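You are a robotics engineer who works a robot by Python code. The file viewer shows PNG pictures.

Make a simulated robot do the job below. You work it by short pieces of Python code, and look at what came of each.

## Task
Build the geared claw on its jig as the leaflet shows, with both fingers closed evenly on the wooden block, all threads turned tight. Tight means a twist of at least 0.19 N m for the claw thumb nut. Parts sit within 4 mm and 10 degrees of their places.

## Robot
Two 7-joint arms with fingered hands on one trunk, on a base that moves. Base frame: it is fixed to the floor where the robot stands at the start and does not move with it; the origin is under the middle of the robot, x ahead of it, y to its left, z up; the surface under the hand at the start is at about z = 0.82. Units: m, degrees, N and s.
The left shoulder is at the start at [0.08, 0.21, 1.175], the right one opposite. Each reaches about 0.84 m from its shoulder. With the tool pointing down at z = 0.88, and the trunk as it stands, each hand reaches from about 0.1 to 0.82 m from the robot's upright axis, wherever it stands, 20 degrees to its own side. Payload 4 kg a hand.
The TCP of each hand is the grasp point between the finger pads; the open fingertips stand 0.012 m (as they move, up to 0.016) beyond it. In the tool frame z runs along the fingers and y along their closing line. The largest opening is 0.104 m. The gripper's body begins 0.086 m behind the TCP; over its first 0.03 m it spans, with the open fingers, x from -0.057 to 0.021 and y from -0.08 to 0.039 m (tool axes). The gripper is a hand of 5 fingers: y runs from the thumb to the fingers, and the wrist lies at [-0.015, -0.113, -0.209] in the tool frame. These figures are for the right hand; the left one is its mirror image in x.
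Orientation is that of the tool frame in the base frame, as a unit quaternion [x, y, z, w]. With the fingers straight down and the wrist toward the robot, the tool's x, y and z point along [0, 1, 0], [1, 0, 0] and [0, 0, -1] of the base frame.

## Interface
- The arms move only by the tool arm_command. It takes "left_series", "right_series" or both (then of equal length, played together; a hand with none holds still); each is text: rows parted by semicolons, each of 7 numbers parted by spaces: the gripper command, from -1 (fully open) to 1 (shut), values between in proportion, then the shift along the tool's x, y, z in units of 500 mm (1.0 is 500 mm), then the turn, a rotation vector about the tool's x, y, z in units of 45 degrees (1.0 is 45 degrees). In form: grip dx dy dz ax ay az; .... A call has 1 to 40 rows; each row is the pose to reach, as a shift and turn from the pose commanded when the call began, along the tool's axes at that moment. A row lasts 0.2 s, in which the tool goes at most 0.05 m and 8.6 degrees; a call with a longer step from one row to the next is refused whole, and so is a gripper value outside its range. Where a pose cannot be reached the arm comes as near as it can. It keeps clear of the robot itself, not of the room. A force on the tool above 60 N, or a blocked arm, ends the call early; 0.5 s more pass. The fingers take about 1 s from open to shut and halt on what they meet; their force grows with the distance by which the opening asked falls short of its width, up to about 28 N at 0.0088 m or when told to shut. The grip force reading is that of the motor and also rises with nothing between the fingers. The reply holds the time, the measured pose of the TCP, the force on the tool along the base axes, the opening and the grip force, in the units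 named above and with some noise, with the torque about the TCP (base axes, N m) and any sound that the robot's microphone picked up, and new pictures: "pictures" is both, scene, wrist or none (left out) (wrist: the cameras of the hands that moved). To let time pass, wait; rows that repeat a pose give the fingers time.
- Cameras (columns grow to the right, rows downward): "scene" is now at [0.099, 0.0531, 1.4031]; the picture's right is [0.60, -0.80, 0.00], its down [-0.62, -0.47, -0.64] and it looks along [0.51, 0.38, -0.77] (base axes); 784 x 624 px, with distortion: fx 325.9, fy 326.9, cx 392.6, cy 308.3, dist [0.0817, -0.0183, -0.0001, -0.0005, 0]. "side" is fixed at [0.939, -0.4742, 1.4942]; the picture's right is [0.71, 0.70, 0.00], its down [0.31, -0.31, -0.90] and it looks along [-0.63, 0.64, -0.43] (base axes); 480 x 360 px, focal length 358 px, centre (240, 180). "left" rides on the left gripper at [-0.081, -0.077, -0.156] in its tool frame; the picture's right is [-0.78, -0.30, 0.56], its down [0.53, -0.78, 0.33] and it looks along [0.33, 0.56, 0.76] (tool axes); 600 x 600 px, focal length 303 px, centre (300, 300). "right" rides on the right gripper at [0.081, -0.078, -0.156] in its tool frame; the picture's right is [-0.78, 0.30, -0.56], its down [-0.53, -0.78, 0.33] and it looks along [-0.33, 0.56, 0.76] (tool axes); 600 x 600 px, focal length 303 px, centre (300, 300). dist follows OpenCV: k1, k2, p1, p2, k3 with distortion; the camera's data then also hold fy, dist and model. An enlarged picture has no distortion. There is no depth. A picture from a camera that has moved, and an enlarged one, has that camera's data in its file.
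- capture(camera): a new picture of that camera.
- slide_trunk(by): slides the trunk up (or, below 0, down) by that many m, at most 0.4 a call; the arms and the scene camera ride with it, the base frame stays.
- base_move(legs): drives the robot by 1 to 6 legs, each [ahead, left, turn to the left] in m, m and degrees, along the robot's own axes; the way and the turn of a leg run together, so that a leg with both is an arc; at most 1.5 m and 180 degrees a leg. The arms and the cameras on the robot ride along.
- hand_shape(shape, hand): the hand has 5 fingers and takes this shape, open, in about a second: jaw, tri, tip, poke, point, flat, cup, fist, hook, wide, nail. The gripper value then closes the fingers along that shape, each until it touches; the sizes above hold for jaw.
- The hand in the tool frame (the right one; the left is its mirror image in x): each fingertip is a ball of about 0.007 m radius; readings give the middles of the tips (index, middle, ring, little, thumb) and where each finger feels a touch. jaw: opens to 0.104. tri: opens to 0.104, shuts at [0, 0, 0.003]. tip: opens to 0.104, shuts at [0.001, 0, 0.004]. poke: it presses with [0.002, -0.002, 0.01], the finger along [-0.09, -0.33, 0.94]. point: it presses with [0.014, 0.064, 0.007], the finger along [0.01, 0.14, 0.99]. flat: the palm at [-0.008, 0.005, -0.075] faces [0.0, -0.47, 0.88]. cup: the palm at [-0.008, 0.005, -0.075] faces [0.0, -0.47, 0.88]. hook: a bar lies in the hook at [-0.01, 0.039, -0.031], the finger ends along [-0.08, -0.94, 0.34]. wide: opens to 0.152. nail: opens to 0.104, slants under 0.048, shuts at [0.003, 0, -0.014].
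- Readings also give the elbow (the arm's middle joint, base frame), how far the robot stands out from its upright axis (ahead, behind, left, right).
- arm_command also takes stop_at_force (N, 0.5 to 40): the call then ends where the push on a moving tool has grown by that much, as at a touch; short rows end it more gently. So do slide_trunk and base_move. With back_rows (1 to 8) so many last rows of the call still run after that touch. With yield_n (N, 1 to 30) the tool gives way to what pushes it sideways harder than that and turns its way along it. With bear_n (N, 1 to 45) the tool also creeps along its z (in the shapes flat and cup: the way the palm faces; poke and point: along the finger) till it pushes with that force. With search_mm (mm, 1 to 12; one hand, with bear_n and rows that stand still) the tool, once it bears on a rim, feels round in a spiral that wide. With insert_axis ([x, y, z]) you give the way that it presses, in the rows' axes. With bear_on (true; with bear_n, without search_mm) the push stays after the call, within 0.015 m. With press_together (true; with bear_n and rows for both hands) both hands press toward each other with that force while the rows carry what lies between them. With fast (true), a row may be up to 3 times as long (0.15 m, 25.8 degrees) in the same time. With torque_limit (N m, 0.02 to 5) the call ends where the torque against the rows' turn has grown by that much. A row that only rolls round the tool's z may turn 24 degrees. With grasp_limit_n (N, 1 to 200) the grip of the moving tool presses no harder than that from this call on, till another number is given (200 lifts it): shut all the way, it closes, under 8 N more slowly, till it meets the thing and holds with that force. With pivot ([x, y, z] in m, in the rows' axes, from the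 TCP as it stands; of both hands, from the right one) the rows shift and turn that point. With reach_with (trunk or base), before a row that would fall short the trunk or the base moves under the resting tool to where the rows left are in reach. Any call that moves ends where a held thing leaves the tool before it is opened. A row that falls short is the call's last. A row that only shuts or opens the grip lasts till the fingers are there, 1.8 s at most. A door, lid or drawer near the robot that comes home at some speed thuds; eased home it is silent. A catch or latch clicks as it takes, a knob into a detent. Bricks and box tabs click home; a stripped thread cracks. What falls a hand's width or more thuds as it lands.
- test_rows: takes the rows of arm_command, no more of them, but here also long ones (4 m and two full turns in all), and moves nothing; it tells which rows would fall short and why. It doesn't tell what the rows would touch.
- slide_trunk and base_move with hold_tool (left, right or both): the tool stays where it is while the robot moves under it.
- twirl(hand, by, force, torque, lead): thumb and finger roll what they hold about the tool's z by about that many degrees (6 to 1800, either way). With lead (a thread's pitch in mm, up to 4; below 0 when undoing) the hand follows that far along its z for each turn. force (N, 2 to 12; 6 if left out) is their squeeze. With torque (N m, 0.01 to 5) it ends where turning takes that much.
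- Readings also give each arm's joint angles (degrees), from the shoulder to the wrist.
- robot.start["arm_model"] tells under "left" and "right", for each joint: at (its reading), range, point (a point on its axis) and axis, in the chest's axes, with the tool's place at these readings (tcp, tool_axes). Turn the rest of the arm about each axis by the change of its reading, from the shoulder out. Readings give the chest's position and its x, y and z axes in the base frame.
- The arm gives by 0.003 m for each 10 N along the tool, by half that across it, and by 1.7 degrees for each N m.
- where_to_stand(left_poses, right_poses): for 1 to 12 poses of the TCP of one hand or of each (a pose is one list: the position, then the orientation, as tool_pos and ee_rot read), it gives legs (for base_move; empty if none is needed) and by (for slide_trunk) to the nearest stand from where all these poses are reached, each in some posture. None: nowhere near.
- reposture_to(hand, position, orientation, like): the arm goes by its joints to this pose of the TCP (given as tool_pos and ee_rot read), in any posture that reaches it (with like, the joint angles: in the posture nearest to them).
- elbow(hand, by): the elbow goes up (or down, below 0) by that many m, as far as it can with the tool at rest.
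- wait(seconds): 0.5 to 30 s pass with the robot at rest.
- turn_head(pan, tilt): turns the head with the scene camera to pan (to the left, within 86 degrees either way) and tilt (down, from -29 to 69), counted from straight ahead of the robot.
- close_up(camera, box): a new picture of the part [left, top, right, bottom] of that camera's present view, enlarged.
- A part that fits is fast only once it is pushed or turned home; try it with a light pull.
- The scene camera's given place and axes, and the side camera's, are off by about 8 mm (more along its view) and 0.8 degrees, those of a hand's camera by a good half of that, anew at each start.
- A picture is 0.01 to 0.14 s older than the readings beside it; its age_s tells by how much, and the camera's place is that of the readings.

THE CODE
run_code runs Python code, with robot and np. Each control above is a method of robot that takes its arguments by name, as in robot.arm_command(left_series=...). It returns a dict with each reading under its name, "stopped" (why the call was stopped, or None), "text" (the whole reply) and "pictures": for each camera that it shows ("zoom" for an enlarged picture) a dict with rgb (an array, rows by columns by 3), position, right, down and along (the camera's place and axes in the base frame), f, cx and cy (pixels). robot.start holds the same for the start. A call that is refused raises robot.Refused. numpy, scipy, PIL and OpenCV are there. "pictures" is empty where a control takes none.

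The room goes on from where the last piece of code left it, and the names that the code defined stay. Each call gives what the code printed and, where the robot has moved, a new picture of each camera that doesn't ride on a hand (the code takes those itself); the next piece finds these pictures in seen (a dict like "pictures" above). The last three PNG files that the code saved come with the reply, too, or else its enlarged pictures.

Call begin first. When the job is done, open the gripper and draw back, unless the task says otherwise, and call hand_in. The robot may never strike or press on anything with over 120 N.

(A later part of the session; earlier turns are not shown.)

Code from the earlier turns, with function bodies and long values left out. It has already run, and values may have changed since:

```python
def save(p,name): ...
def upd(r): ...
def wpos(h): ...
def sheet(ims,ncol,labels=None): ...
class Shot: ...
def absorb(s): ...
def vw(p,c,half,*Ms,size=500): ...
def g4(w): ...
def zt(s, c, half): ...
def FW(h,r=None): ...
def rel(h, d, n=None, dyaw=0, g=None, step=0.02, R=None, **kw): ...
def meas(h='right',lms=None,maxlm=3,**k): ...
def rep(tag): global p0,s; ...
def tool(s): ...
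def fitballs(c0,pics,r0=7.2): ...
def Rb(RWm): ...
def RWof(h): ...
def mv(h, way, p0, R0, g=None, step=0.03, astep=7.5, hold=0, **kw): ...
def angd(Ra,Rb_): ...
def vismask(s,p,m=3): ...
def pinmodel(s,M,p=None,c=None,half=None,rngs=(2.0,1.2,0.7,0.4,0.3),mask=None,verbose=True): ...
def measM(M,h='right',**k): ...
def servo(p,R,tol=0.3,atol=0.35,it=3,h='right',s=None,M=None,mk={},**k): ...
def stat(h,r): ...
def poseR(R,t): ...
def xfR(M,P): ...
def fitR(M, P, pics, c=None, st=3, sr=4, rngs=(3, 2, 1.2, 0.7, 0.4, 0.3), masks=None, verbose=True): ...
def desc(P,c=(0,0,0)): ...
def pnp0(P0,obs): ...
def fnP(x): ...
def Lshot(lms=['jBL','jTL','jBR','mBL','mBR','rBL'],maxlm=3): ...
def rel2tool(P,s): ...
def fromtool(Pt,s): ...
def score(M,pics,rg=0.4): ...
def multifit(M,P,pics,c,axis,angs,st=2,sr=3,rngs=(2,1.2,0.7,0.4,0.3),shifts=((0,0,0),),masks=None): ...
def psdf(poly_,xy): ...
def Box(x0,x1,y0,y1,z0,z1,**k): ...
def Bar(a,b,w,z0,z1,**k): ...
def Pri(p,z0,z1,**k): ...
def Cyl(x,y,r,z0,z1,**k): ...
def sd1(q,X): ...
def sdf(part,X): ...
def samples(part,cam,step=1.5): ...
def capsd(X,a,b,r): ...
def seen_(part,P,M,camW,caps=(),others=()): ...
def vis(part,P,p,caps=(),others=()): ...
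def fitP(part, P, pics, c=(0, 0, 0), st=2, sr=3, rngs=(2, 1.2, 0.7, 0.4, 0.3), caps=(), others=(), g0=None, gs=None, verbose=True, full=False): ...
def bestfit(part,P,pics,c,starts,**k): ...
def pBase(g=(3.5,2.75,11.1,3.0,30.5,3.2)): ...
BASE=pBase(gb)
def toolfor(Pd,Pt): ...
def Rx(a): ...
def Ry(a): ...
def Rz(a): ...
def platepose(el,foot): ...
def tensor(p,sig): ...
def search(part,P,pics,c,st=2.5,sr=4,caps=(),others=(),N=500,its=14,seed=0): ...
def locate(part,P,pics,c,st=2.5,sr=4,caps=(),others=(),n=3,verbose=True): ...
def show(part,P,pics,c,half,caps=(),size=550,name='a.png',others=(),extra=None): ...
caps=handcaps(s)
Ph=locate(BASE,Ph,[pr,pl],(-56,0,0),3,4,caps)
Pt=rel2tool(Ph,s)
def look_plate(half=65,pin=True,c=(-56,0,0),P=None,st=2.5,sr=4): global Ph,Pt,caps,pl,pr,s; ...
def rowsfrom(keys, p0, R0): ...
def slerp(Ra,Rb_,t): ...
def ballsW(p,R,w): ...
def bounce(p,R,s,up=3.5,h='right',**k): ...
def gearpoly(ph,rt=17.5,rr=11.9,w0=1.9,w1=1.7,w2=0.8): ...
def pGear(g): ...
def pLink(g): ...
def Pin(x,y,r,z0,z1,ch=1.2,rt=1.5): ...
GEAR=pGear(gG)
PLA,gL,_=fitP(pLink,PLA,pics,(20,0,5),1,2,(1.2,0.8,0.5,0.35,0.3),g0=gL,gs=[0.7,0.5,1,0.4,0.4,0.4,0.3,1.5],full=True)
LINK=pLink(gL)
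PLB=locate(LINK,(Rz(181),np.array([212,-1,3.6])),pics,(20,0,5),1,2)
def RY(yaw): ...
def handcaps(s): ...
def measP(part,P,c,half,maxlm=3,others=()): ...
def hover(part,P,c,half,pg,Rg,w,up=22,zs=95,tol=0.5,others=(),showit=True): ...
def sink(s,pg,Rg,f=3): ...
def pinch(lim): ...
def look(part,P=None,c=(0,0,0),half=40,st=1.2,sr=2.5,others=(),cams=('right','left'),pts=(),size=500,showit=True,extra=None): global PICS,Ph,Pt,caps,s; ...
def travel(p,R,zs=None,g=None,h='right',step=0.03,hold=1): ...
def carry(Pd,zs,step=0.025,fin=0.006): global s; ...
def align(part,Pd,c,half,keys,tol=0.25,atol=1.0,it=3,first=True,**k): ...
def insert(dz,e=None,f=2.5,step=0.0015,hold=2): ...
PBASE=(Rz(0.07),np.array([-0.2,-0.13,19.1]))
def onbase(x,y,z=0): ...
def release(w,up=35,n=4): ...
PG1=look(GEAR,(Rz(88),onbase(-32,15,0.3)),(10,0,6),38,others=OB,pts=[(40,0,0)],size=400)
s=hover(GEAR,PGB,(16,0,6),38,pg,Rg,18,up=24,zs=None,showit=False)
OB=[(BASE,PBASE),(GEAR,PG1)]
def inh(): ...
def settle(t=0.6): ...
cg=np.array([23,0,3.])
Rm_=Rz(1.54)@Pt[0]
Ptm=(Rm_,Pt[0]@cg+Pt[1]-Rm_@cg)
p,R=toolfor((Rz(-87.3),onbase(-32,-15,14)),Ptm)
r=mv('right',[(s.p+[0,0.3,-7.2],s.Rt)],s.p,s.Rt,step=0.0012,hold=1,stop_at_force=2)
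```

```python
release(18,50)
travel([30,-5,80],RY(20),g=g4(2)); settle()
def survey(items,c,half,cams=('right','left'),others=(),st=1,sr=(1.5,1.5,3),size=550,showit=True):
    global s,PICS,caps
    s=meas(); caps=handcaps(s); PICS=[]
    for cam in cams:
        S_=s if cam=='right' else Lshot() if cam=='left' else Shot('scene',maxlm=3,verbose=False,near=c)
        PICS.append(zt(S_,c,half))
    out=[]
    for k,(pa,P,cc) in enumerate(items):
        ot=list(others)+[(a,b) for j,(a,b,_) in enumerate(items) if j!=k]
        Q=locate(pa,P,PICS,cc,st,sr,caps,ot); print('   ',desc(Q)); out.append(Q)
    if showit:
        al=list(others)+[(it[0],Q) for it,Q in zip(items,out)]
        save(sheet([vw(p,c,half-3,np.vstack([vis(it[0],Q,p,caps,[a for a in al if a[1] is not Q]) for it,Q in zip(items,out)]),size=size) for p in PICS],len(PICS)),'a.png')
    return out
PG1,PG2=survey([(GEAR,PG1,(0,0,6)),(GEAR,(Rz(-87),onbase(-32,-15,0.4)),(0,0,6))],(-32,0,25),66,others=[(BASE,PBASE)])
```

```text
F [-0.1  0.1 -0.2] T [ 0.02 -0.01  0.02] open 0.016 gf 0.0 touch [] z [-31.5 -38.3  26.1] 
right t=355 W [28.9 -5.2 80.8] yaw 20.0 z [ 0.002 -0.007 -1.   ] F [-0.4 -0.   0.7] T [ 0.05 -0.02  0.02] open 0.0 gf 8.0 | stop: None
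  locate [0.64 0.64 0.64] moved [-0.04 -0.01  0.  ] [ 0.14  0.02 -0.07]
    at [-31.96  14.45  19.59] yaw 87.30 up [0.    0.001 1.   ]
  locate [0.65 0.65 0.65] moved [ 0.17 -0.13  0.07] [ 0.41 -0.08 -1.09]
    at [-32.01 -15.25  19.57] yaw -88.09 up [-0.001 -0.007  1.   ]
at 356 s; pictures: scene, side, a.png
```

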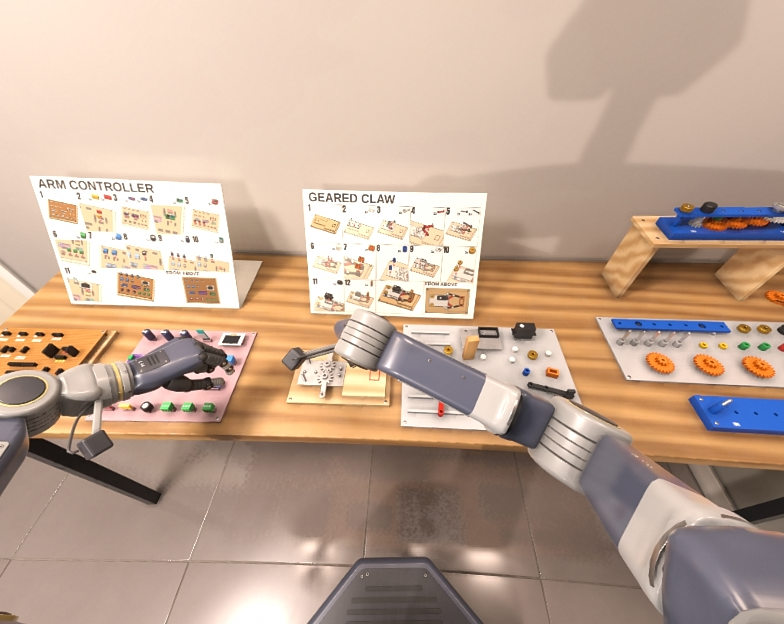

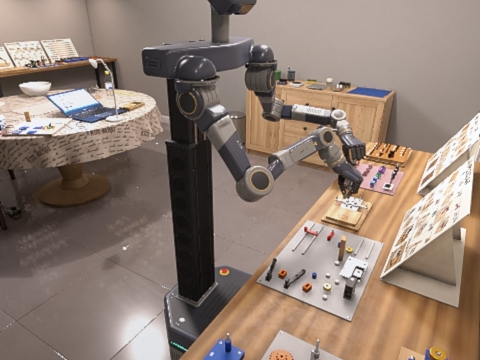

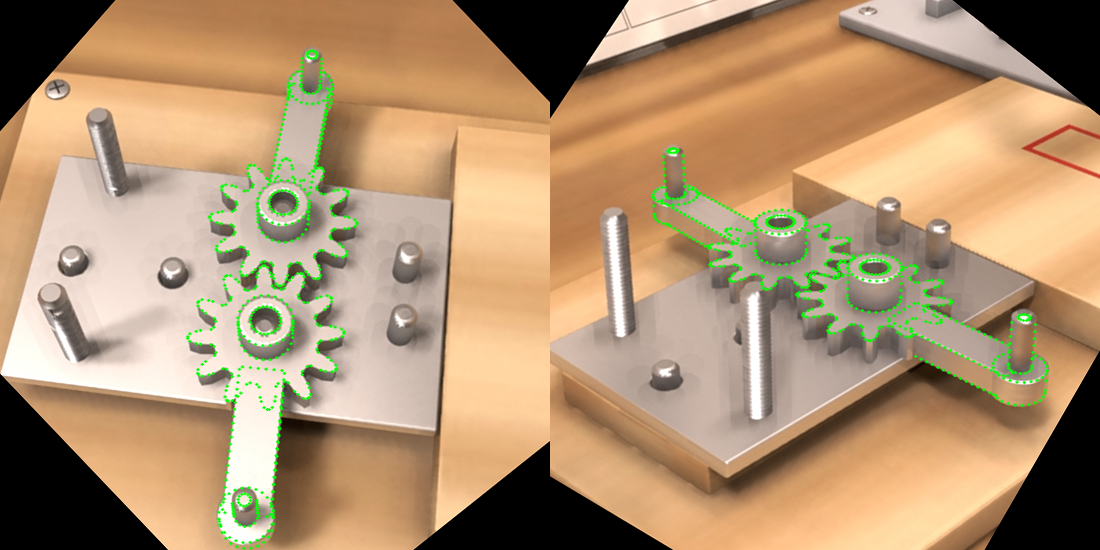

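```python
def ballT(w,which): return np.array([0.7,w/2+7.2,4.8]) if which=='index' else np.array([-0.5,-w/2-7.4,4.8])
def arcpt(c,th,sg,r=40,d=9.2,z=33.):
    a=np.radians(th); return np.array([c[0]+r*np.cos(a)+sg*d*np.sin(a),c[1]+r*np.sin(a)-sg*d*np.cos(a),z])
def swing(c,th0,th1,yaw,w=24,which='index',lead=5,z=33.,zs=70,lift=30,go=True,back=3):
    global s
    sg=np.sign(th1-th0); R=RY(yaw); b=R@ballT(w,which); p0=arcpt(c,th0-sg*lead,sg,z=z)-b
    if go: travel(p0+[0,0,10],R,zs=zs,g=g4(w)); settle(0.5)
    s=meas(); n=max(2,int(abs(th1-th0+sg*lead)/3))
    r=mv('right',[(p0+[0,0,6],R),(p0,R)],s.p,s.Rt,step=0.004,hold=1,stop_at_force=2.5)
    if r['stopped']: return
    settle(0.5); s=meas()
    way=[(arcpt(c,t,sg,z=z)-b,R) for t in np.linspace(th0-sg*lead,th1,n+1)[1:]]
    r=mv('right',way,s.p,s.Rt,step=0.0045,hold=3,stop_at_force=4); stat('right',r)
    pe=way[-1][0]; pb=arcpt(c,th1-sg*back,sg,z=z)-b
    r=mv('right',[(pb,R),(pb+[0,0,lift],R)],pe,R,step=0.005,hold=1)
swing(PG2[1],-88.1,-37,100)
travel([30,-5,80],RY(20)); settle()
PG1,PG2=survey([(GEAR,(Rz(40),PG1[1]),(0,0,6)),(GEAR,(Rz(-37),PG2[1]),(0,0,6))],(-25,0,25),60,others=[(BASE,PBASE)],size=480)
```

```text
right t=361 W [-25.2 -50.6  49.9] yaw 100.0 z [-0.002  0.002 -1.   ] F [ 0.8  0.1 -0.4] T [-0.03 -0.01  0.  ] open 0.0254 gf 0.1 | stop: None
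  F [ 0.1  0.1 -0.4] T [-0.01  0.    0.02] open 0.0254 gf 0.1 touch [] z [ 12.6 -40.6  39.5] 
right t=372 W [30.3 -5.8 80.2] yaw 20.0 z [ 0.003 -0.005 -1.   ] F [ 0.1 -0.3  0.9] T [ 0.03 -0.02 -0.02] open 0.0254 gf 0.1 | stop: None
  locate [0.65 0.65 0.65] moved [-0.33  0.45  0.01] [-0.16 -0.08  2.27]
    at [-32.29  14.88  19.6 ] yaw 42.27 up [-0.001  0.003  1.   ]
  locate [0.64 0.64 0.64] moved [ 0.12 -0.17  0.04] [ 0.06 -0.02 -0.17]
    at [-31.89 -15.41  19.61] yaw -37.17 up [-0.    -0.001  1.   ]
at 373 s; pictures: scene, side, a.png
```

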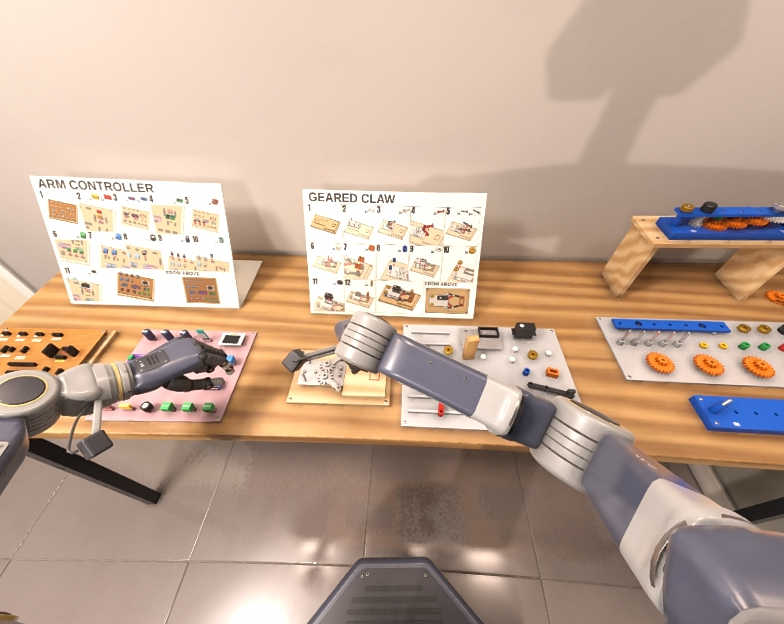

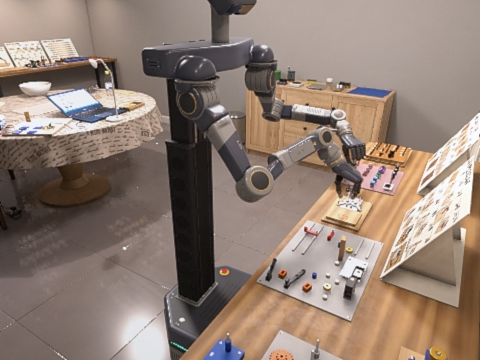

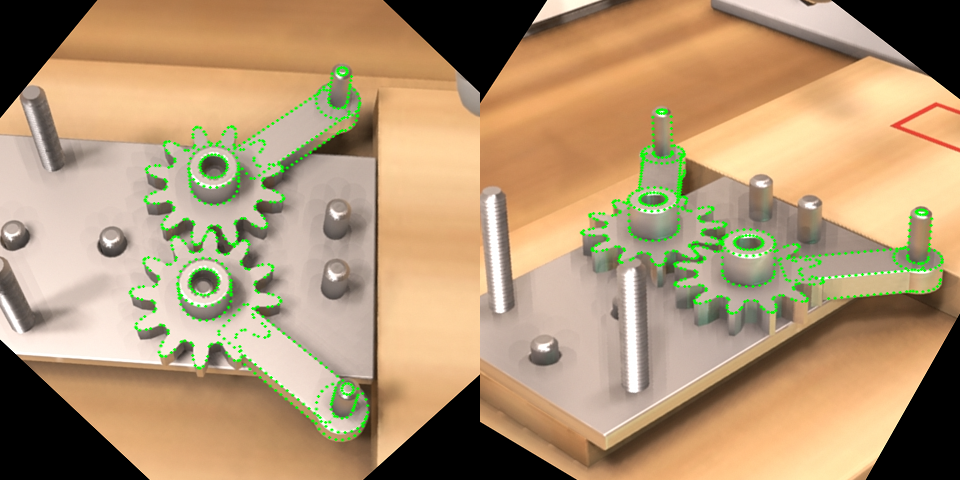

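```python
swing(PG1[1],42.3,37.2,40,zs=60)
travel([30,-5,80],RY(20)); settle()
PG1,PG2=survey([(GEAR,(Rz(37),PG1[1]),(0,0,6)),(GEAR,PG2,(0,0,6))],(-25,0,25),60,others=[(BASE,PBASE)],showit=False)
arm=np.degrees(np.arctan2(PLB[0][1,0],PLB[0][0,0])); Rg=RY(arm+180); gc=PLB[0]@[0,0,9.3]+PLB[1]; pg=gc-Rg@[0,0,4.9]; print(gc,pg)
s=hover(LINK,PLB,(18,0,6),34,pg,Rg,20,up=20,zs=70,showit=False)
if s.score>0.3:
    r=sink(s,pg,Rg,2.5)
    r=pinch(5)
    look(LINK,PLB,(0,0,9),50,pts=[(40,0,0)],size=400)
```

```text
right t=374 W [ 1.4 38.4 48.5] yaw 40.0 z [-0.002  0.004 -1.   ] F [ 0.1 -0.3 -0.5] T [-0.02  0.01  0.03] open 0.0254 gf 0.0 | stop: None
  F [-0.1  0.2 -0. ] T [-0.01  0.01  0.  ] open 0.0254 gf 0.1 touch [] z [ 7.1 32.3 38.2] 
right t=381 W [31.4 -5.3 80. ] yaw 20.1 z [ 0.007 -0.004 -1.   ] F [ 0.2  0.1 -1. ] T [-0.02  0.   -0.02] open 0.0254 gf 0.0 | stop: None
  locate [0.66 0.66 0.66] moved [ 0.45 -0.09 -0.01] [-0.2  -0.09 -0.48]
    at [-31.82  14.77  19.59] yaw 36.52 up [-0.002  0.003  1.   ]
  locate [0.64 0.64 0.64] moved [ 0.    0.01 -0.01] [-0.07  0.07  0.03]
    at [-31.89 -15.41  19.6 ] yaw -37.14 up [0.001 0.    1.   ]
[211.985   -0.5388  13.0446] [211.985   -0.5388  17.9446]
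right t=386 W [212.4   0.7  36.7] yaw 1.4 z [-0.003 -0.003 -1.   ] F [-0.6 -0.5 -0.9] T [-0.02  0.01  0.  ] open 0.0215 gf 0.1 | stop: None
  measP ['mBL', 'jBR', 'rBR'] part seen off by [ 0.   -0.08  0.02] score 0.82
  hover err [-0.82 -0.74  0.79] [ 0.15 -0.29  0.06]
  F [-0.1 -0.4 -0.4] T [ 0.01 -0.02  0.05] open 0.0215 gf 0.1 touch [] z [211.5   0.6  16. ] 
  F [ 0.1 -0.1  0.2] T [0.   0.02 0.04] open 0.0074 gf 3.5 touch [(0, [0.0, 4.3, 5.0]), (4, [-0.7, -5.0, 4.5])] z [211.4   0.5  16.2] 
  locate [0.67 0.67 0.16] moved [ 5.09 -0.65 -0.1 ] [-0.66  0.46  4.5 ]
  ['mBL', 'jBR', 'rBR'] in tool [-5.9  -0.4   4.41] [-0.012  0.018 -1.   ] | W at [217.    -1.33   3.65] yaw -174.02 up [0.008 0.015 1.   ] [177.22  -5.49   4.02]
at 390 s; pictures: scene, side, a.png
```

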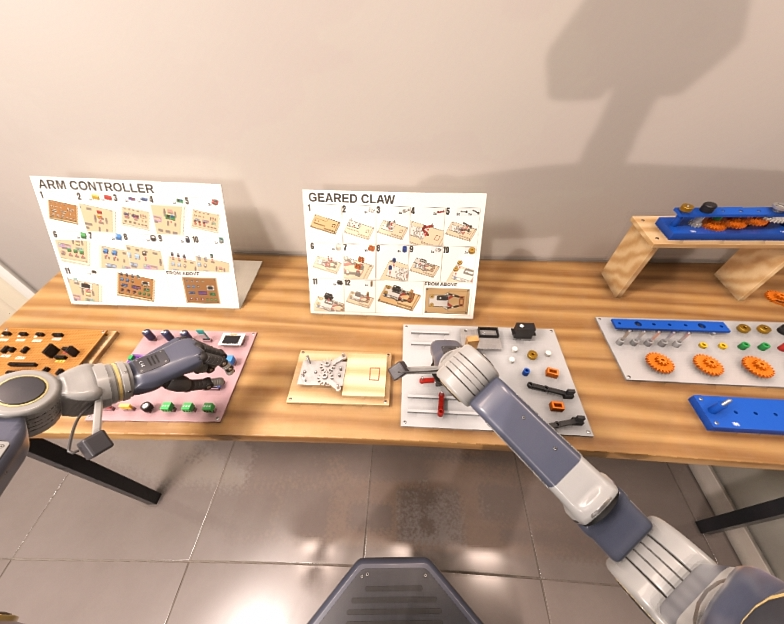

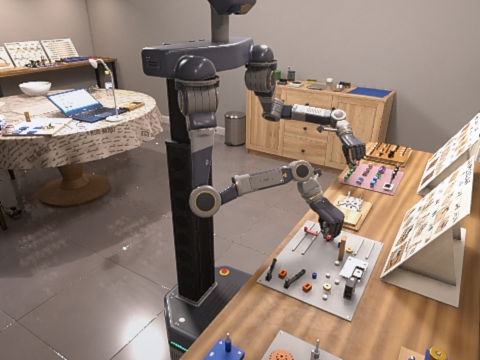

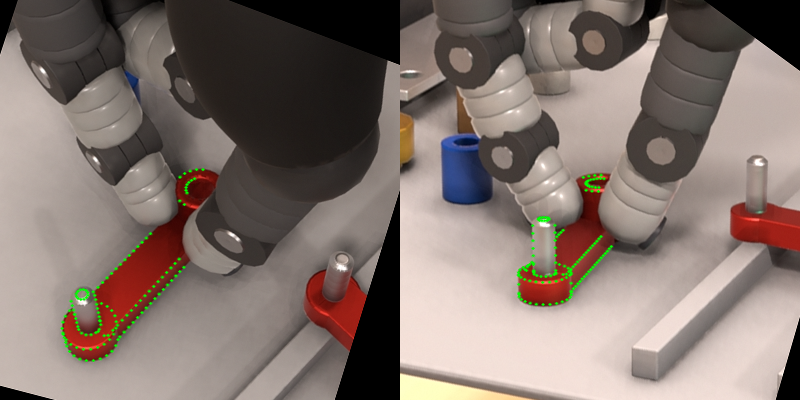

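```python
release(20,22); settle(0.5)
PLB=look(LINK,Ph,(20,0,5),36,pts=[(40,0,0)],showit=False)
arm=np.degrees(np.arctan2(PLB[0][1,0],PLB[0][0,0])); Rg=RY(arm+180); gc=PLB[0]@[40,0,13.3]+PLB[1]; pg=gc-Rg@[0.3,0,4.9]; print(gc,pg)
def hover(part,P,c,half,pg,Rg,w,up=22,zs=95,tol=1.2,others=(),showit=False):
    travel(np.array(pg)+[0,0,up],Rg,zs=zs,g=g4(w)); settle(0.5)
    for i in range(3):
        s=measP(part,P,c,half,others=others); d=pg+[0,0,up]-s.p; a=angd(Rg,s.Rt); print('  hover err',d.round(2),a.round(2))
        if np.linalg.norm(d[:2])<tol and np.linalg.norm(a)<1: break
        bounce(pg+[0,0,up],Rg,s); settle(0.5)
    if showit: save(vw(s.pic,P[0]@np.array(c,float)+P[1],half,vis(part,P,s.pic,handcaps(s),others),size=450),'a.png')
    return s
s=hover(LINK,PLB,(22,0,6),34,pg,Rg,13,up=16,zs=None)
if s.score>0.3:
    r=sink(s,pg,Rg,2.5)
    r=pinch(4)
    look(LINK,PLB,(40,0,13),50,pts=[(40,0,0)],showit=False)
    r=rel('right',[0,0,6],n=2,hold=2); stat('right',r); settle(1.0)
    look(LINK,None,(40,0,13),50,sr=5,pts=[(40,0,0)],size=400)
```

```text
F [ 0.1 -0.1  0.3] T [ 0.01 -0.02 -0.01] open 0.0222 gf 0.1 touch [] z [211.4   0.5  16.1] 
  locate [0.68 0.67 0.67] moved [ 0.19 -0.12  0.11] [ 0.24 -0.21 -0.05]
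  ['mBL', 'jBR', 'rBR'] in tool [14.71 -1.22 30.6 ] [-0.01   0.016 -1.   ] | W at [217.22  -1.44   3.84] yaw -174.08 up [0.004 0.011 1.   ] [177.43  -5.57   4.05]
[177.4866  -5.428   17.351 ] [177.785   -5.3971  22.251 ]
right t=394 W [178.4  -6.4  38.2] yaw 6.2 z [ 0.001 -0.004 -1.   ] F [-0.1 -0.1 -0.4] T [-0.01  0.    0.  ] open 0.0167 gf 4.9 | stop: None
  measP ['jBR', 'mBL', 'rBR'] part seen off by [-0.07 -0.01 -0.01] score 0.80
  hover err [-0.79  0.17  0.26] [ 0.3   0.13 -0.26]
  F [-0.2 -0.   0. ] T [-0.01 -0.01  0.  ] open 0.0128 gf 0.1 touch [] z [176.   -4.   21.7] 
  F [ 0.4 -0.1  0.8] T [0.   0.   0.01] open 0.0 gf 4.0 touch [(0, [-0.3, 2.8, 3.8]), (4, [-0.9, -1.8, 2.8])] z [175.9  -4.   22.1] 
  locate [0.68 0.62 0.6 ] moved [1.05 1.07 0.04] [-2.71  1.14  3.79]
  ['jBR', 'mBL', 'rBR'] in tool [-2.01  0.38  5.84] [-0.021  0.059 -0.998] | W at [217.67   1.59   2.86] yaw -170.33 up [0.022 0.059 0.998] [178.25  -5.13   4.11]
  F [ 0.3  0.5 -0.3] T [-0.   -0.01 -0.01] open 0.0 gf 3.9 touch [(0, [-0.8, 3.4, 4.1]), (4, [-0.6, -2.2, 3.8])] z [175.6  -4.8  28.7] 
  locate [0.72 0.7  0.69] moved [-0.67 -0.77 -0.15] [-1.58  0.74  2.08]
  ['jBR', 'mBL', 'rBR'] in tool [-1.27 -0.33  5.99] [-0.034  0.087 -0.996] | W at [216.43   1.63   8.  ] yaw -168.30 up [0.033 0.086 0.996] [177.31  -6.47   9.98]
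at 400 s; pictures: scene, side, a.png
```

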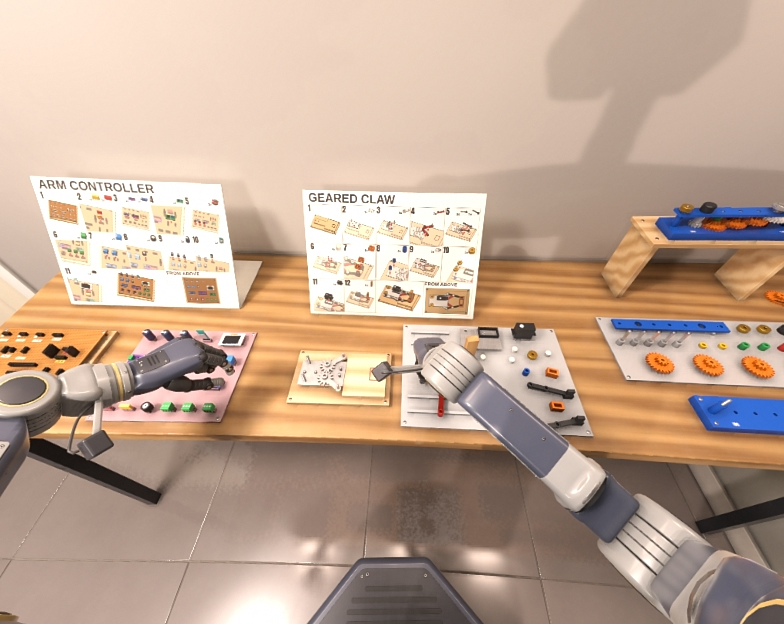

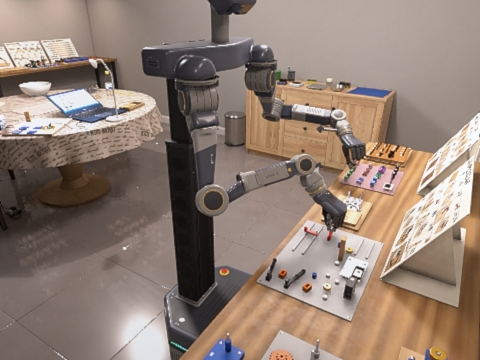

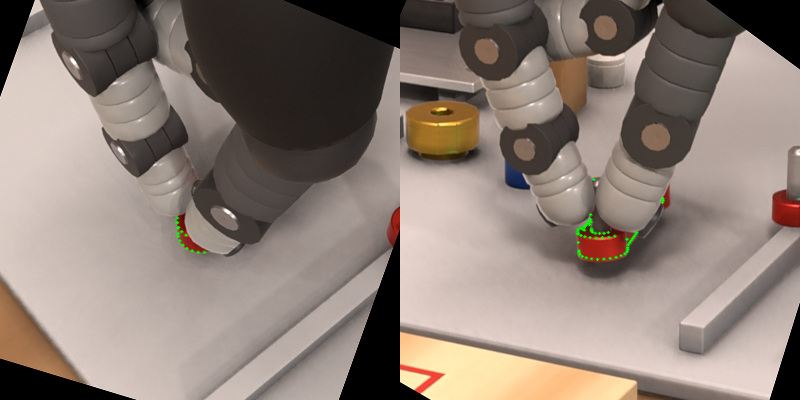

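```python
r=rel('right',[0,0,-5.8],n=3,hold=1,stop_at_force=2); stat('right',r)
release(16,18); travel(wpos('right')+[0,0,8],RY(90),g=g4(14)); settle(0.5)
PLB=look(LINK,(Rz(-170),np.array([217,1,3.7])),(40,0,5),55,sr=(0.5,0.5,5),st=(1.5,1.5,0.3),pts=[(40,0,0)],showit=False)
arm=np.degrees(np.arctan2(PLB[0][1,0],PLB[0][0,0])); Rg=RY(arm+270); gc=PLB[0]@[40,0,14.3]+PLB[1]; pg=gc-Rg@[0,0,4.9]; print(gc,pg)
s=hover(LINK,PLB,(22,0,6),34,pg,Rg,14,up=16,zs=None)
if s.score>0.3:
    r=sink(s,pg,Rg,2.5)
    r=pinch(4)
    r=rel('right',[0,0,6],n=2,hold=2); stat('right',r); settle(0.6)
    look(LINK,(PLB[0],PLB[1]+[0,0,6]),(40,0,13),50,sr=5,pts=[(40,0,0)],size=400)
```

```text
F [-0.7  0.5  0.8] T [-0.01 -0.06 -0.02] open 0.0 gf 3.4 touch [(0, [0.3, 2.0, 4.6]), (4, [-1.1, -1.3, 2.7])] z [176.4  -4.7  22.6] 
  F [ 0.2  0.1 -0.2] T [ 0.03  0.01 -0.01] open 0.0136 gf 0.0 touch [] z [176.1  -4.8  22.5] 
right t=407 W [176.2  -5.   49.6] yaw 90.4 z [-0.002  0.002 -1.   ] F [ 0.2 -0.4 -0.1] T [0.01 0.03 0.  ] open 0.0121 gf 0.0 | stop: None
  locate [0.65 0.64 0.64] moved [ 1.11 -0.45 -0.02] [-0.02  0.13 -1.7 ]
  ['mBL', 'jBR', 'rBR'] in tool [ 0.87 -2.88 41.08] [-0.001 -0.002 -1.   ] | W at [218.28  -0.63   3.59] yaw -171.70 up [0.002 0.    1.   ] [178.7   -6.4    3.68]
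[178.7362  -6.3951  17.9811] [178.7362  -6.3951  22.8811]
right t=409 W [181.9  -5.3  38.4] yaw 98.0 z [-0.    -0.002 -1.   ] F [ 0.  -0.3  0. ] T [-0.02  0.01  0.  ] open 0.0121 gf 0.0 | stop: None
  measP ['mBL', 'jBR', 'jBL'] part seen off by [-0.03  0.03  0.09] score 0.79
  hover err [-1.03  0.06  0.53] [0.05 0.07 0.18]
  F [-0.1 -0.3  0.6] T [ 0.01 -0.    0.03] open 0.0121 gf 0.0 touch [] z [178.2  -4.3  23.1] 
  F [-0.1  0.3  0.2] T [-0.   -0.01  0.  ] open 0.0 gf 2.8 touch [(0, [-0.2, 1.1, 4.6]), (4, [-1.0, -3.7, 3.8])] z [178.2  -4.3  23.2] 
  F [-0.1  0.2  0.1] T [ 0.    0.02 -0.01] open 0.0 gf 3.2 touch [(0, [0.2, 0.0, 4.1]), (4, [-1.1, -5.2, 5.0])] z [180.2  -6.8  29.5] 
  locate [0.65 0.64 0.23] moved [ 2.34  1.34 -0.64] [-0.59  0.49  6.49]
  ['mBL', 'jBR', 'jBL'] in tool [-1.25 -2.47  6.81] [-0.006 -0.013 -1.   ] | W at [219.61   5.01   8.53] yaw -165.21 up [0.01  0.011 1.   ] [180.94  -5.2    9.04]
at 414 s; pictures: scene, side, a.png
```

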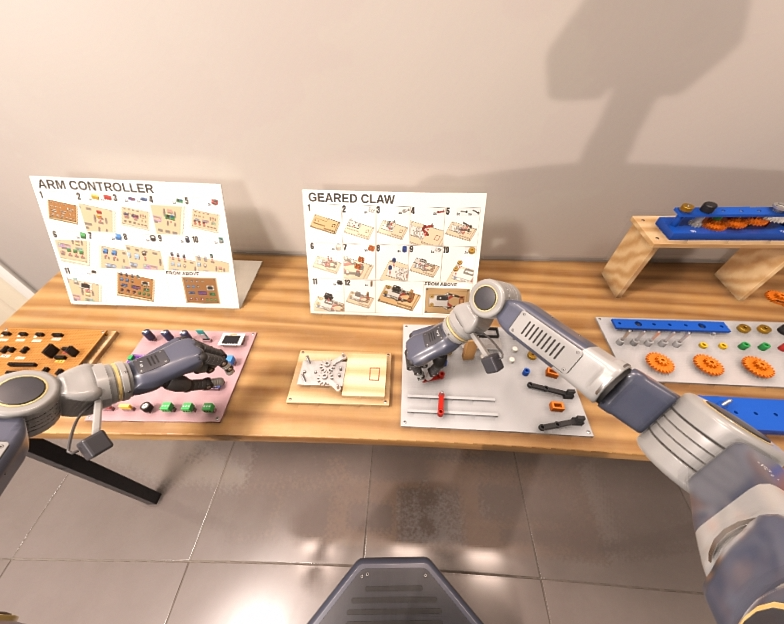

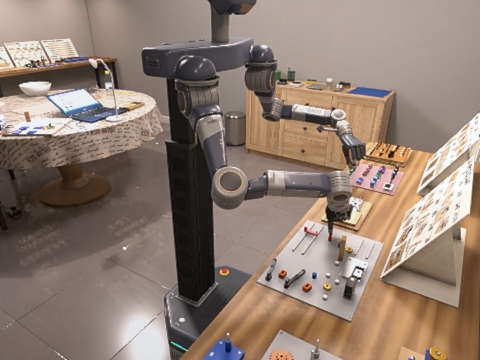

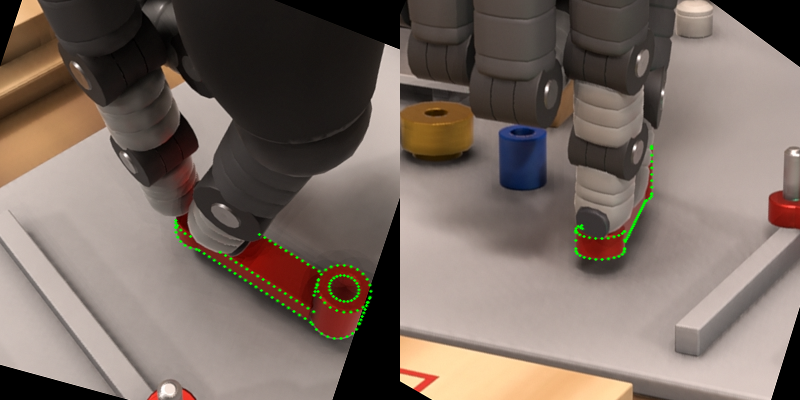

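```python
import inspect
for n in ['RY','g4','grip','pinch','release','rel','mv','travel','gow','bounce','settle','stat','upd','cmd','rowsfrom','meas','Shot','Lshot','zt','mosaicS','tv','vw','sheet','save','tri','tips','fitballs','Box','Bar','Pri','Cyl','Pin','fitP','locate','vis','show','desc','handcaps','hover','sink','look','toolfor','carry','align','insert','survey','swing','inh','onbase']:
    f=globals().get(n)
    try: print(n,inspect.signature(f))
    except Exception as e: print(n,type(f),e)
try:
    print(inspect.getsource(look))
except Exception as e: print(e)
print(desc(Ph) if True else '')
print(Pt)
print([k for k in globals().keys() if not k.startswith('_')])
```

```text
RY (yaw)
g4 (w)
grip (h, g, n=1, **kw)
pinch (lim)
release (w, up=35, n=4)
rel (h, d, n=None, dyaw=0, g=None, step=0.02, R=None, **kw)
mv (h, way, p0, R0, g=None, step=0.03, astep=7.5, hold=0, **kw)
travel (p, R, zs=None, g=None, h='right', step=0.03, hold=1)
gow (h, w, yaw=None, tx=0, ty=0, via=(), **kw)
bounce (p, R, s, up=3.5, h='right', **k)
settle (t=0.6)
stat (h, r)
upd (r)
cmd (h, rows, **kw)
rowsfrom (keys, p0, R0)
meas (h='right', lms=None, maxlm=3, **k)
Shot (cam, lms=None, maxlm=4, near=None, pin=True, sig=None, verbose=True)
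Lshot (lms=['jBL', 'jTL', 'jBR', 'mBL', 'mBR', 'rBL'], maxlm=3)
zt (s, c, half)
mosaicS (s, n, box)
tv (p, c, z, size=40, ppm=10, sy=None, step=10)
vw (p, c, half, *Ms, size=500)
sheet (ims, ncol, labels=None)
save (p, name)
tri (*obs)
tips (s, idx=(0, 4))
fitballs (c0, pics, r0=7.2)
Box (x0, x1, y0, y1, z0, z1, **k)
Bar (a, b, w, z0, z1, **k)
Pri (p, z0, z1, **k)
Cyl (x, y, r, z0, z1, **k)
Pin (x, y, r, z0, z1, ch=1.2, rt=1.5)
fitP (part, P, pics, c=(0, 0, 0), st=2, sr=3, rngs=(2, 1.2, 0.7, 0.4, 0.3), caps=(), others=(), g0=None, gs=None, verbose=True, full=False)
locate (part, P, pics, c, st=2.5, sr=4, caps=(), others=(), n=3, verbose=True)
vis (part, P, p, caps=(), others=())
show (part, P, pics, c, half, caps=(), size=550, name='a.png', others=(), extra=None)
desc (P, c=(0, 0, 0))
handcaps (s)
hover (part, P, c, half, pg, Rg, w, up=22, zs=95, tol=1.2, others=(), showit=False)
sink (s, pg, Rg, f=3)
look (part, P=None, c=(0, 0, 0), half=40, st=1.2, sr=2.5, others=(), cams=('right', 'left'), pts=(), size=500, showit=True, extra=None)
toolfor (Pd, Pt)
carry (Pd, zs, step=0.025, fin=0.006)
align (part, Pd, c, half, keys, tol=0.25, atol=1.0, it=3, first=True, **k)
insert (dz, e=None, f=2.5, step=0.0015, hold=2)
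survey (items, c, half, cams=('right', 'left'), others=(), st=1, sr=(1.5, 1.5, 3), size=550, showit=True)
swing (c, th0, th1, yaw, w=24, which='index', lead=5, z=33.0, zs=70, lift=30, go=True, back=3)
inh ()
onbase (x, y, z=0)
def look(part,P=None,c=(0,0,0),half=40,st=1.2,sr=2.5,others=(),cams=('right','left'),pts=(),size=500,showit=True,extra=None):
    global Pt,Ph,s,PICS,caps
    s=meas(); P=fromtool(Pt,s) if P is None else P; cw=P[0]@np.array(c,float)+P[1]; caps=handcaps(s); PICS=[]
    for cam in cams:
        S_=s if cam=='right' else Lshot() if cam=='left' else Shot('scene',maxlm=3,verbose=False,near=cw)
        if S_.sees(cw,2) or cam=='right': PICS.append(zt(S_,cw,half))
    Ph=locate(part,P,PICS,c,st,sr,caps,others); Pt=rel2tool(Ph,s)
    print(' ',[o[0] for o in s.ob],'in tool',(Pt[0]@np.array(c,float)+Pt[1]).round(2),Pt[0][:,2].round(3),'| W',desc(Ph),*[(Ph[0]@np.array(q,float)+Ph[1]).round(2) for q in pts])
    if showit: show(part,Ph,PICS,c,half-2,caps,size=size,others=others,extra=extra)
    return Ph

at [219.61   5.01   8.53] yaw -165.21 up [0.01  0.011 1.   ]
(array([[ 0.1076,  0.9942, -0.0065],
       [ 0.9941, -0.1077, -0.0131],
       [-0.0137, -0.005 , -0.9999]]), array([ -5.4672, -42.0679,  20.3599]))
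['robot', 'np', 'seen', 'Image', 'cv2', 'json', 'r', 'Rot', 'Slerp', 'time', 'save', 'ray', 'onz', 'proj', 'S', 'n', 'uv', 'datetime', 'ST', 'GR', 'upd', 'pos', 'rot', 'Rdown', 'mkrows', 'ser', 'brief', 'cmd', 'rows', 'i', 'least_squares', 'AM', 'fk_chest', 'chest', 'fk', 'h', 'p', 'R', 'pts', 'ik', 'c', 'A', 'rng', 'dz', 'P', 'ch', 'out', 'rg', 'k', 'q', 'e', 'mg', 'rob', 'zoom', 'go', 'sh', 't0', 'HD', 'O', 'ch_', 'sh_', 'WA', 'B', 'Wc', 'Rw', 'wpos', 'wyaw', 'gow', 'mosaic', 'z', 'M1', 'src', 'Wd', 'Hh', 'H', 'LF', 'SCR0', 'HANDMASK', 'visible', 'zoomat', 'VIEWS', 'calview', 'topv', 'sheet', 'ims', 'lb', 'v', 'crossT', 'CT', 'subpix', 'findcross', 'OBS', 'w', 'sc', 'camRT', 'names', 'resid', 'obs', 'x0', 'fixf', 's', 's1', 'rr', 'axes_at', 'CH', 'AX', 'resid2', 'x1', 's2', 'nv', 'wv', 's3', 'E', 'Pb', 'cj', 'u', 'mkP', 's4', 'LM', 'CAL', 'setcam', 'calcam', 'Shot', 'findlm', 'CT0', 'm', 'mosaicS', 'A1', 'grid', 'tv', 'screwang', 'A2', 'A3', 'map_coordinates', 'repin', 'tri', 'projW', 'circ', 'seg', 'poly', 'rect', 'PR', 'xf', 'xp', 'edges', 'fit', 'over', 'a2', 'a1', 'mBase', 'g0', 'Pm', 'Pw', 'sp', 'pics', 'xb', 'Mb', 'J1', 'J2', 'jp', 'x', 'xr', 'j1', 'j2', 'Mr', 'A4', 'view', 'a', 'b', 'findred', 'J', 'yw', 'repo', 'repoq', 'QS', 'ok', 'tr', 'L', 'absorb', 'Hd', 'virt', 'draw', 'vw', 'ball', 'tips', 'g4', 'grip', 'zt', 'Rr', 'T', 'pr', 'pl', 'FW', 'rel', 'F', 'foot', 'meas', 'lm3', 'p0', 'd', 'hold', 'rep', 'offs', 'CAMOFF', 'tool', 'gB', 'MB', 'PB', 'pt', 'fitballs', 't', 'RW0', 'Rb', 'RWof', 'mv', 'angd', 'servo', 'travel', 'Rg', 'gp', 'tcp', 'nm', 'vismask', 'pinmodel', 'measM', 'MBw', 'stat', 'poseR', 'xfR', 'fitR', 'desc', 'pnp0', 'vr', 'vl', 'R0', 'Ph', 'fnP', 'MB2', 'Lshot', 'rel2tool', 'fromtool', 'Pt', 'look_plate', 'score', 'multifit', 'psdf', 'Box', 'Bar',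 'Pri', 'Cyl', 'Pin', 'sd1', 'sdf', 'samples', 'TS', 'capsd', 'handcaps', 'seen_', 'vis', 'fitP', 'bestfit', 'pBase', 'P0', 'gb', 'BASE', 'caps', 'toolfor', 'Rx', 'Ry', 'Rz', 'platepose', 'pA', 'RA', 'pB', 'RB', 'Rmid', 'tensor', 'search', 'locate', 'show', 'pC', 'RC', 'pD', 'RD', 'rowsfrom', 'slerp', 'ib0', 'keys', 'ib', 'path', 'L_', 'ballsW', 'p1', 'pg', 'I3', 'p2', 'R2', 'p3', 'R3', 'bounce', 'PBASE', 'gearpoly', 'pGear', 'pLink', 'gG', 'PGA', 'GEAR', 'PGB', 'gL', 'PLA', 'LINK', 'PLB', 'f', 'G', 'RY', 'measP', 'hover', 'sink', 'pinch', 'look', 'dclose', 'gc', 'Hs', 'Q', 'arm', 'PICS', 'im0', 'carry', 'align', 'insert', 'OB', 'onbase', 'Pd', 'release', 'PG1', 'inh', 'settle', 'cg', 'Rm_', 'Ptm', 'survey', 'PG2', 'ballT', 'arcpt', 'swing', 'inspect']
at 414 s; pictures: none, as the robot has not moved
```

```python
print(LINK); print(OB[0][1] if OB else None, len(OB))
look(LINK,None,(20,0,3),40)
p=robot.capture(camera='right')['pictures']['right']; save(p,'b.png')
```

```text
[{'t': 'c', 'c': array([0., 0.]), 'r': np.float64(5.939437588840533), 'z': (0, np.float64(13.288364722086595))}, {'t': 'c', 'c': array([0., 0.]), 'r': np.float64(3.2902916221773957), 'z': (0, np.float64(13.288364722086595)), 'neg': True, 'bot': False}, {'t': 'p', 'p': array([[ 3.   , -4.958],
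       [40.   , -4.958],
       [40.   ,  4.958],
       [ 3.   ,  4.958]]), 'z': (0, np.float64(5.338056092853357)), 'side': False}, {'t': 'c', 'c': array([40.,  0.]), 'r': np.float64(5.8984831293783255), 'z': (0, np.float64(5.338056092853357))}, {'t': 'c', 'c': array([40.,  0.]), 'r': np.float64(2.4851758390618985), 'z': (np.float64(5.338056092853357), np.float64(17.12568895954697)), 'top': False, 'n': 14}, {'t': 'c', 'c': array([40.,  0.]), 'r': 1.2, 'z': (np.float64(17.12568895954697), np.float64(18.12568895954697)), 'bot': False, 'side': False, 'n': 12}]
(array([[ 1.    , -0.0012,  0.    ],
       [ 0.0012,  1.    ,  0.    ],
       [ 0.    ,  0.    ,  1.    ]]), array([-0.2 , -0.13, 19.1 ])) 2
  locate [0.69 0.69 0.69] moved [0.13 0.02 0.07] [ 0.27 -0.18  0.04]
  ['mBL', 'jBR', 'jBL'] in tool [ -3.34 -22.35  17.01] [-0.002 -0.009 -1.   ] | W at [219.74   5.05   8.68] yaw -165.17 up [0.007 0.007 1.   ]
at 414 s; pictures: a.png, b.png
```

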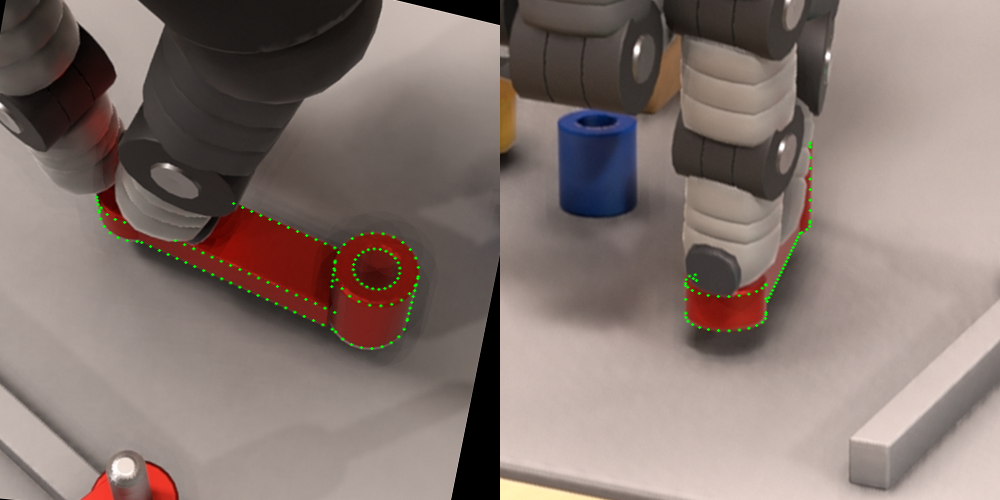

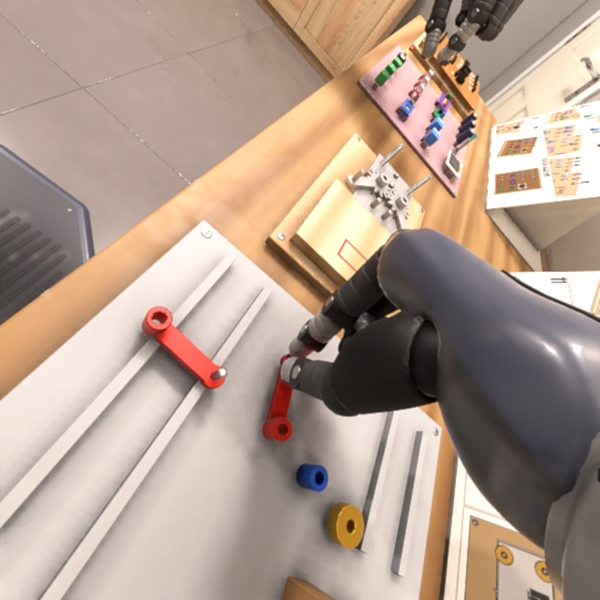

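```python
Pd=(Rz(90),np.array([168,-79,16.]))
r=carry(Pd,52,step=0.012); settle(0.5)
look(LINK,None,(20,0,3),40,st=3,sr=8,pts=[(40,0,0)])
```

```text
F [ 0.2  0.7 -0.9] T [ 0.02 -0.    0.  ] open 0.0 gf 2.7 touch [(0, [0.5, -0.5, 4.3]), (4, [-0.5, -4.4, 4.3])] z [166.  -34.9  52.1] 
  F [0.1 0.3 0.3] T [-0.03 -0.01  0.02] open 0.0 gf 2.3 touch [(0, [-0.1, -0.1, 4.0]), (4, [-0.6, -5.1, 3.6])] z [166.9 -35.1  36.4] 
  locate [0.75 0.75 0.75] moved [-0.06 -0.18  0.33] [ 0.03 -0.92 -0.36]
  ['jBR', 'mBL', 'rBR'] in tool [ -3.3  -22.54  16.68] [ 0.014 -0.011 -1.   ] | W at [168.1  -79.1   16.62] yaw 89.78 up [-0.015 -0.003  1.   ] [168.25 -39.1   16.74]
at 420 s; pictures: scene, side, a.png
```

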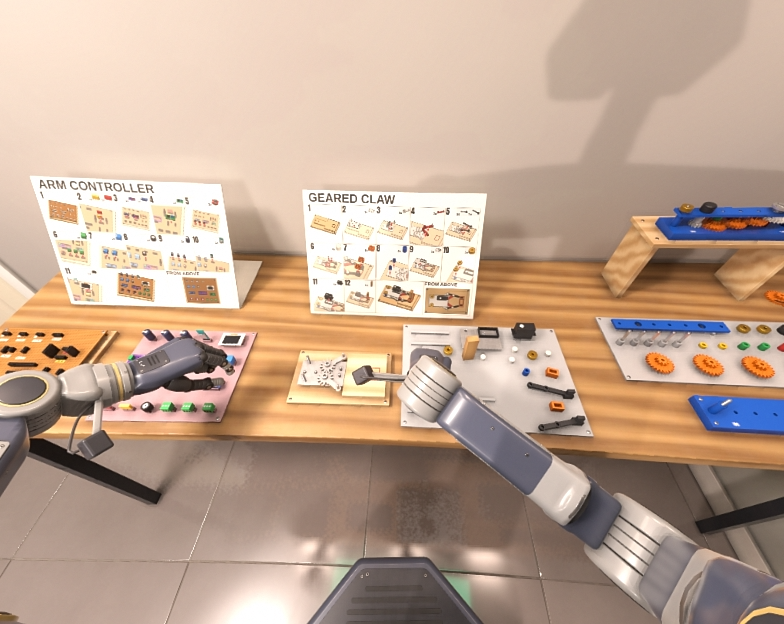

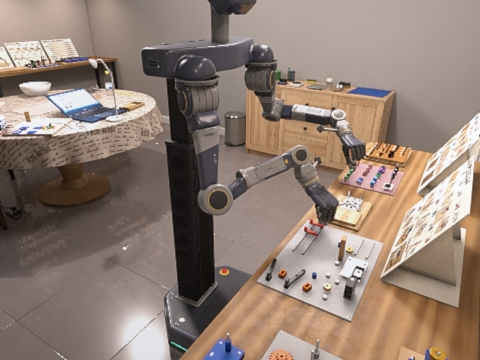

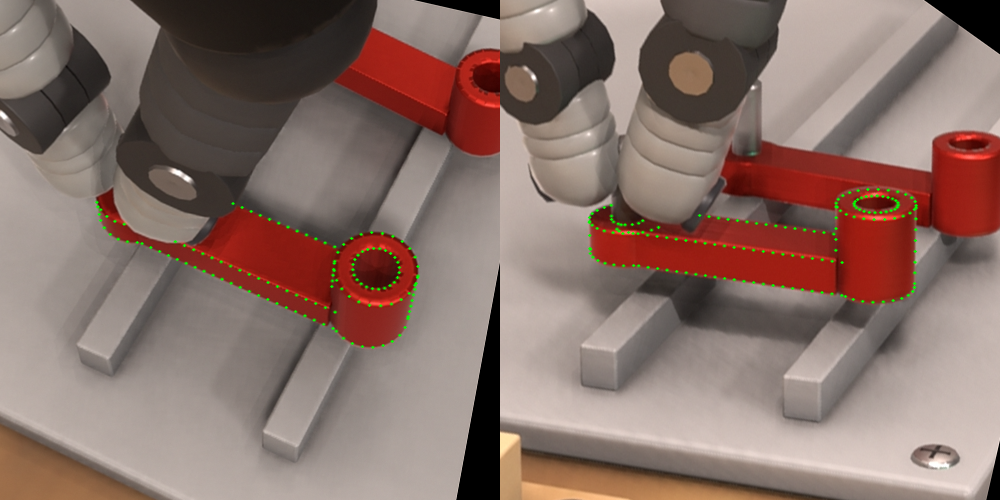

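```python
insert(6.0,f=2.5,step=0.0015); settle(0.5)
look(LINK,None,(20,0,3),40,pts=[(40,0,0)],showit=False)
release(14,up=35); settle(0.5)
PLB,PLA=survey([(LINK,Ph,(20,0,3)),(LINK,PLA,(20,0,3))],(190,-58,14),55,sr=3)
```

```text
F [-0.1  0.1 -0.8] T [-0.01 -0.01 -0.01] open 0.0 gf 3.5 touch [(0, [0.5, 0.2, 4.3]), (4, [-1.1, -5.0, 3.5])] z [168.6 -34.5  29.3] 
  locate [0.74 0.74 0.74] moved [-0.15 -0.01  0.15] [-0.16  0.41 -0.01]
  ['jBR', 'mBL', 'rBR'] in tool [ -3.15 -22.57  16.54] [ 0.007 -0.008 -1.   ] | W at [168.07 -78.51  10.63] yaw 89.77 up [-0.008 -0.002  1.   ] [168.23 -38.51  10.69]
  F [ 0.2 -0.   0.2] T [-0.01 -0.01  0.01] open 0.015 gf 0.0 touch [] z [168.4 -34.7  29.2] 
  locate [0.69 0.69 0.69] moved [ 0.42 -0.71 -0.03] [ 0.01 -0.23  0.56]
    at [168.7  -79.21  10.59] yaw 90.33 up [-0.012 -0.002  1.   ]
  locate [0.71 0.71 0.71] moved [ 0.09  0.06 -0.09] [ 0.15 -0.38  0.22]
    at [212.36 -80.77  10.57] yaw 83.72 up [-0.009 -0.003  1.   ]
at 426 s; pictures: scene, side, a.png
```

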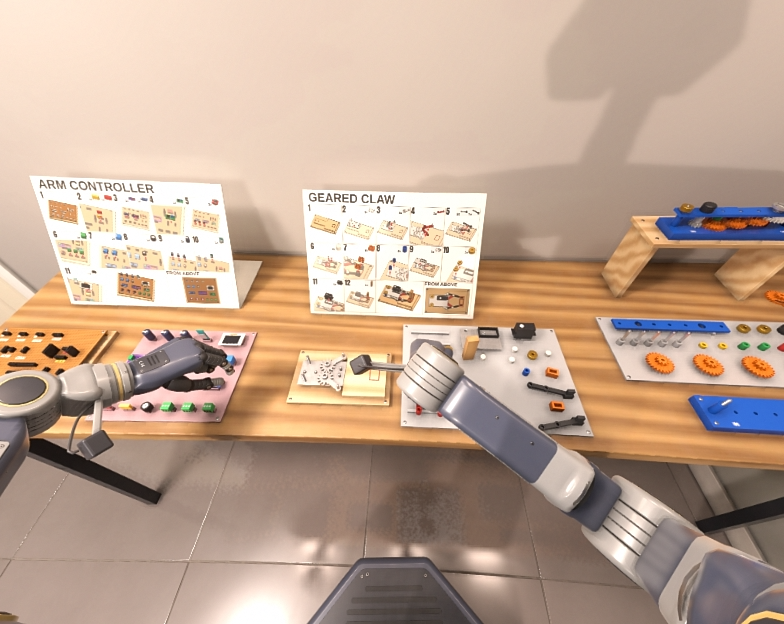

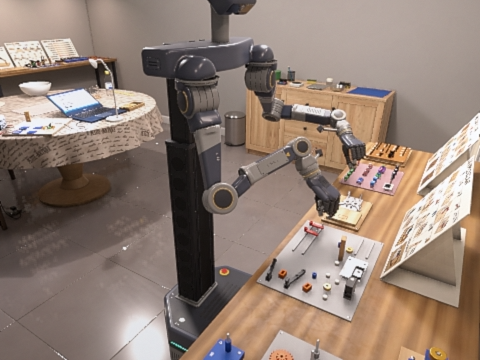

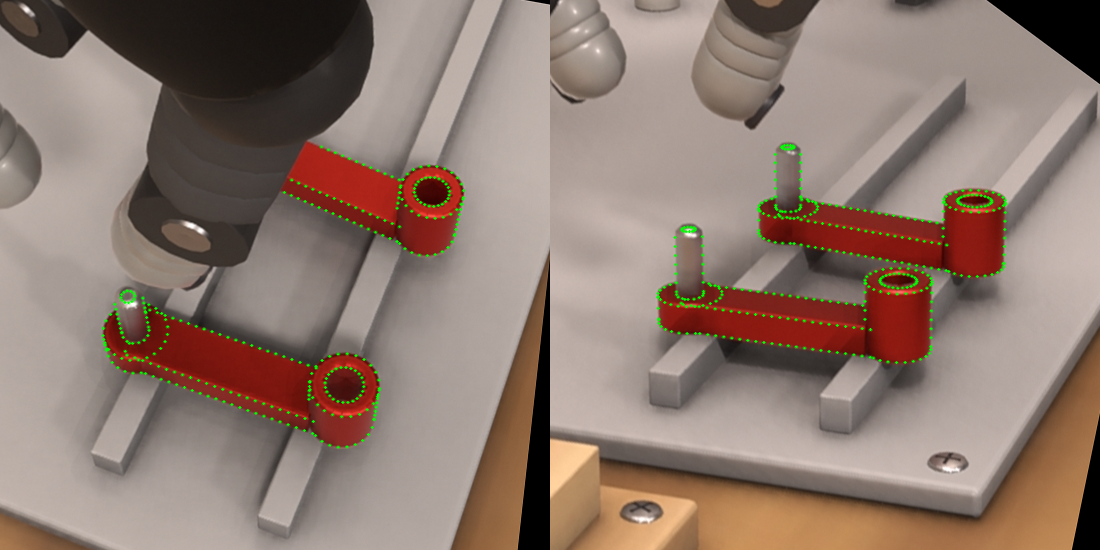

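```python
yawof=lambda P:np.degrees(np.arctan2(P[0][1,0],P[0][0,0]))
flat=lambda P:(Rz(yawof(P)),P[1])
PLB=flat(PLB);PLA=flat(PLA)
gp=PLB[0]@np.array([20,0,0])+PLB[1]; pg=np.array([gp[0],gp[1],18.3]); Rg=RY(yawof(PLB))
s=hover(LINK,PLB,(15,0,3),40,pg,Rg,22,up=24,zs=62,others=[(LINK,PLA)],showit=True)
print(s.p,s.yaw,s.score)
```

```text
right t=431 W [169.2 -59.3  42.2] yaw 90.3 z [-0.004 -0.004 -1.   ] F [-0.4  0.1  1. ] T [0.   0.02 0.  ] open 0.0215 gf 0.0 | stop: None
  measP ['mBL', 'jBL'] part seen off by [-0.13  0.03  0.09] score 0.70
  hover err [ 0.17  0.59 -0.51] [ 0.14 -0.29  0.17]
[168.4118 -59.797   42.8115] 90.1641165617673 0.7002509533819035
at 431 s; pictures: scene, side, a.png
```

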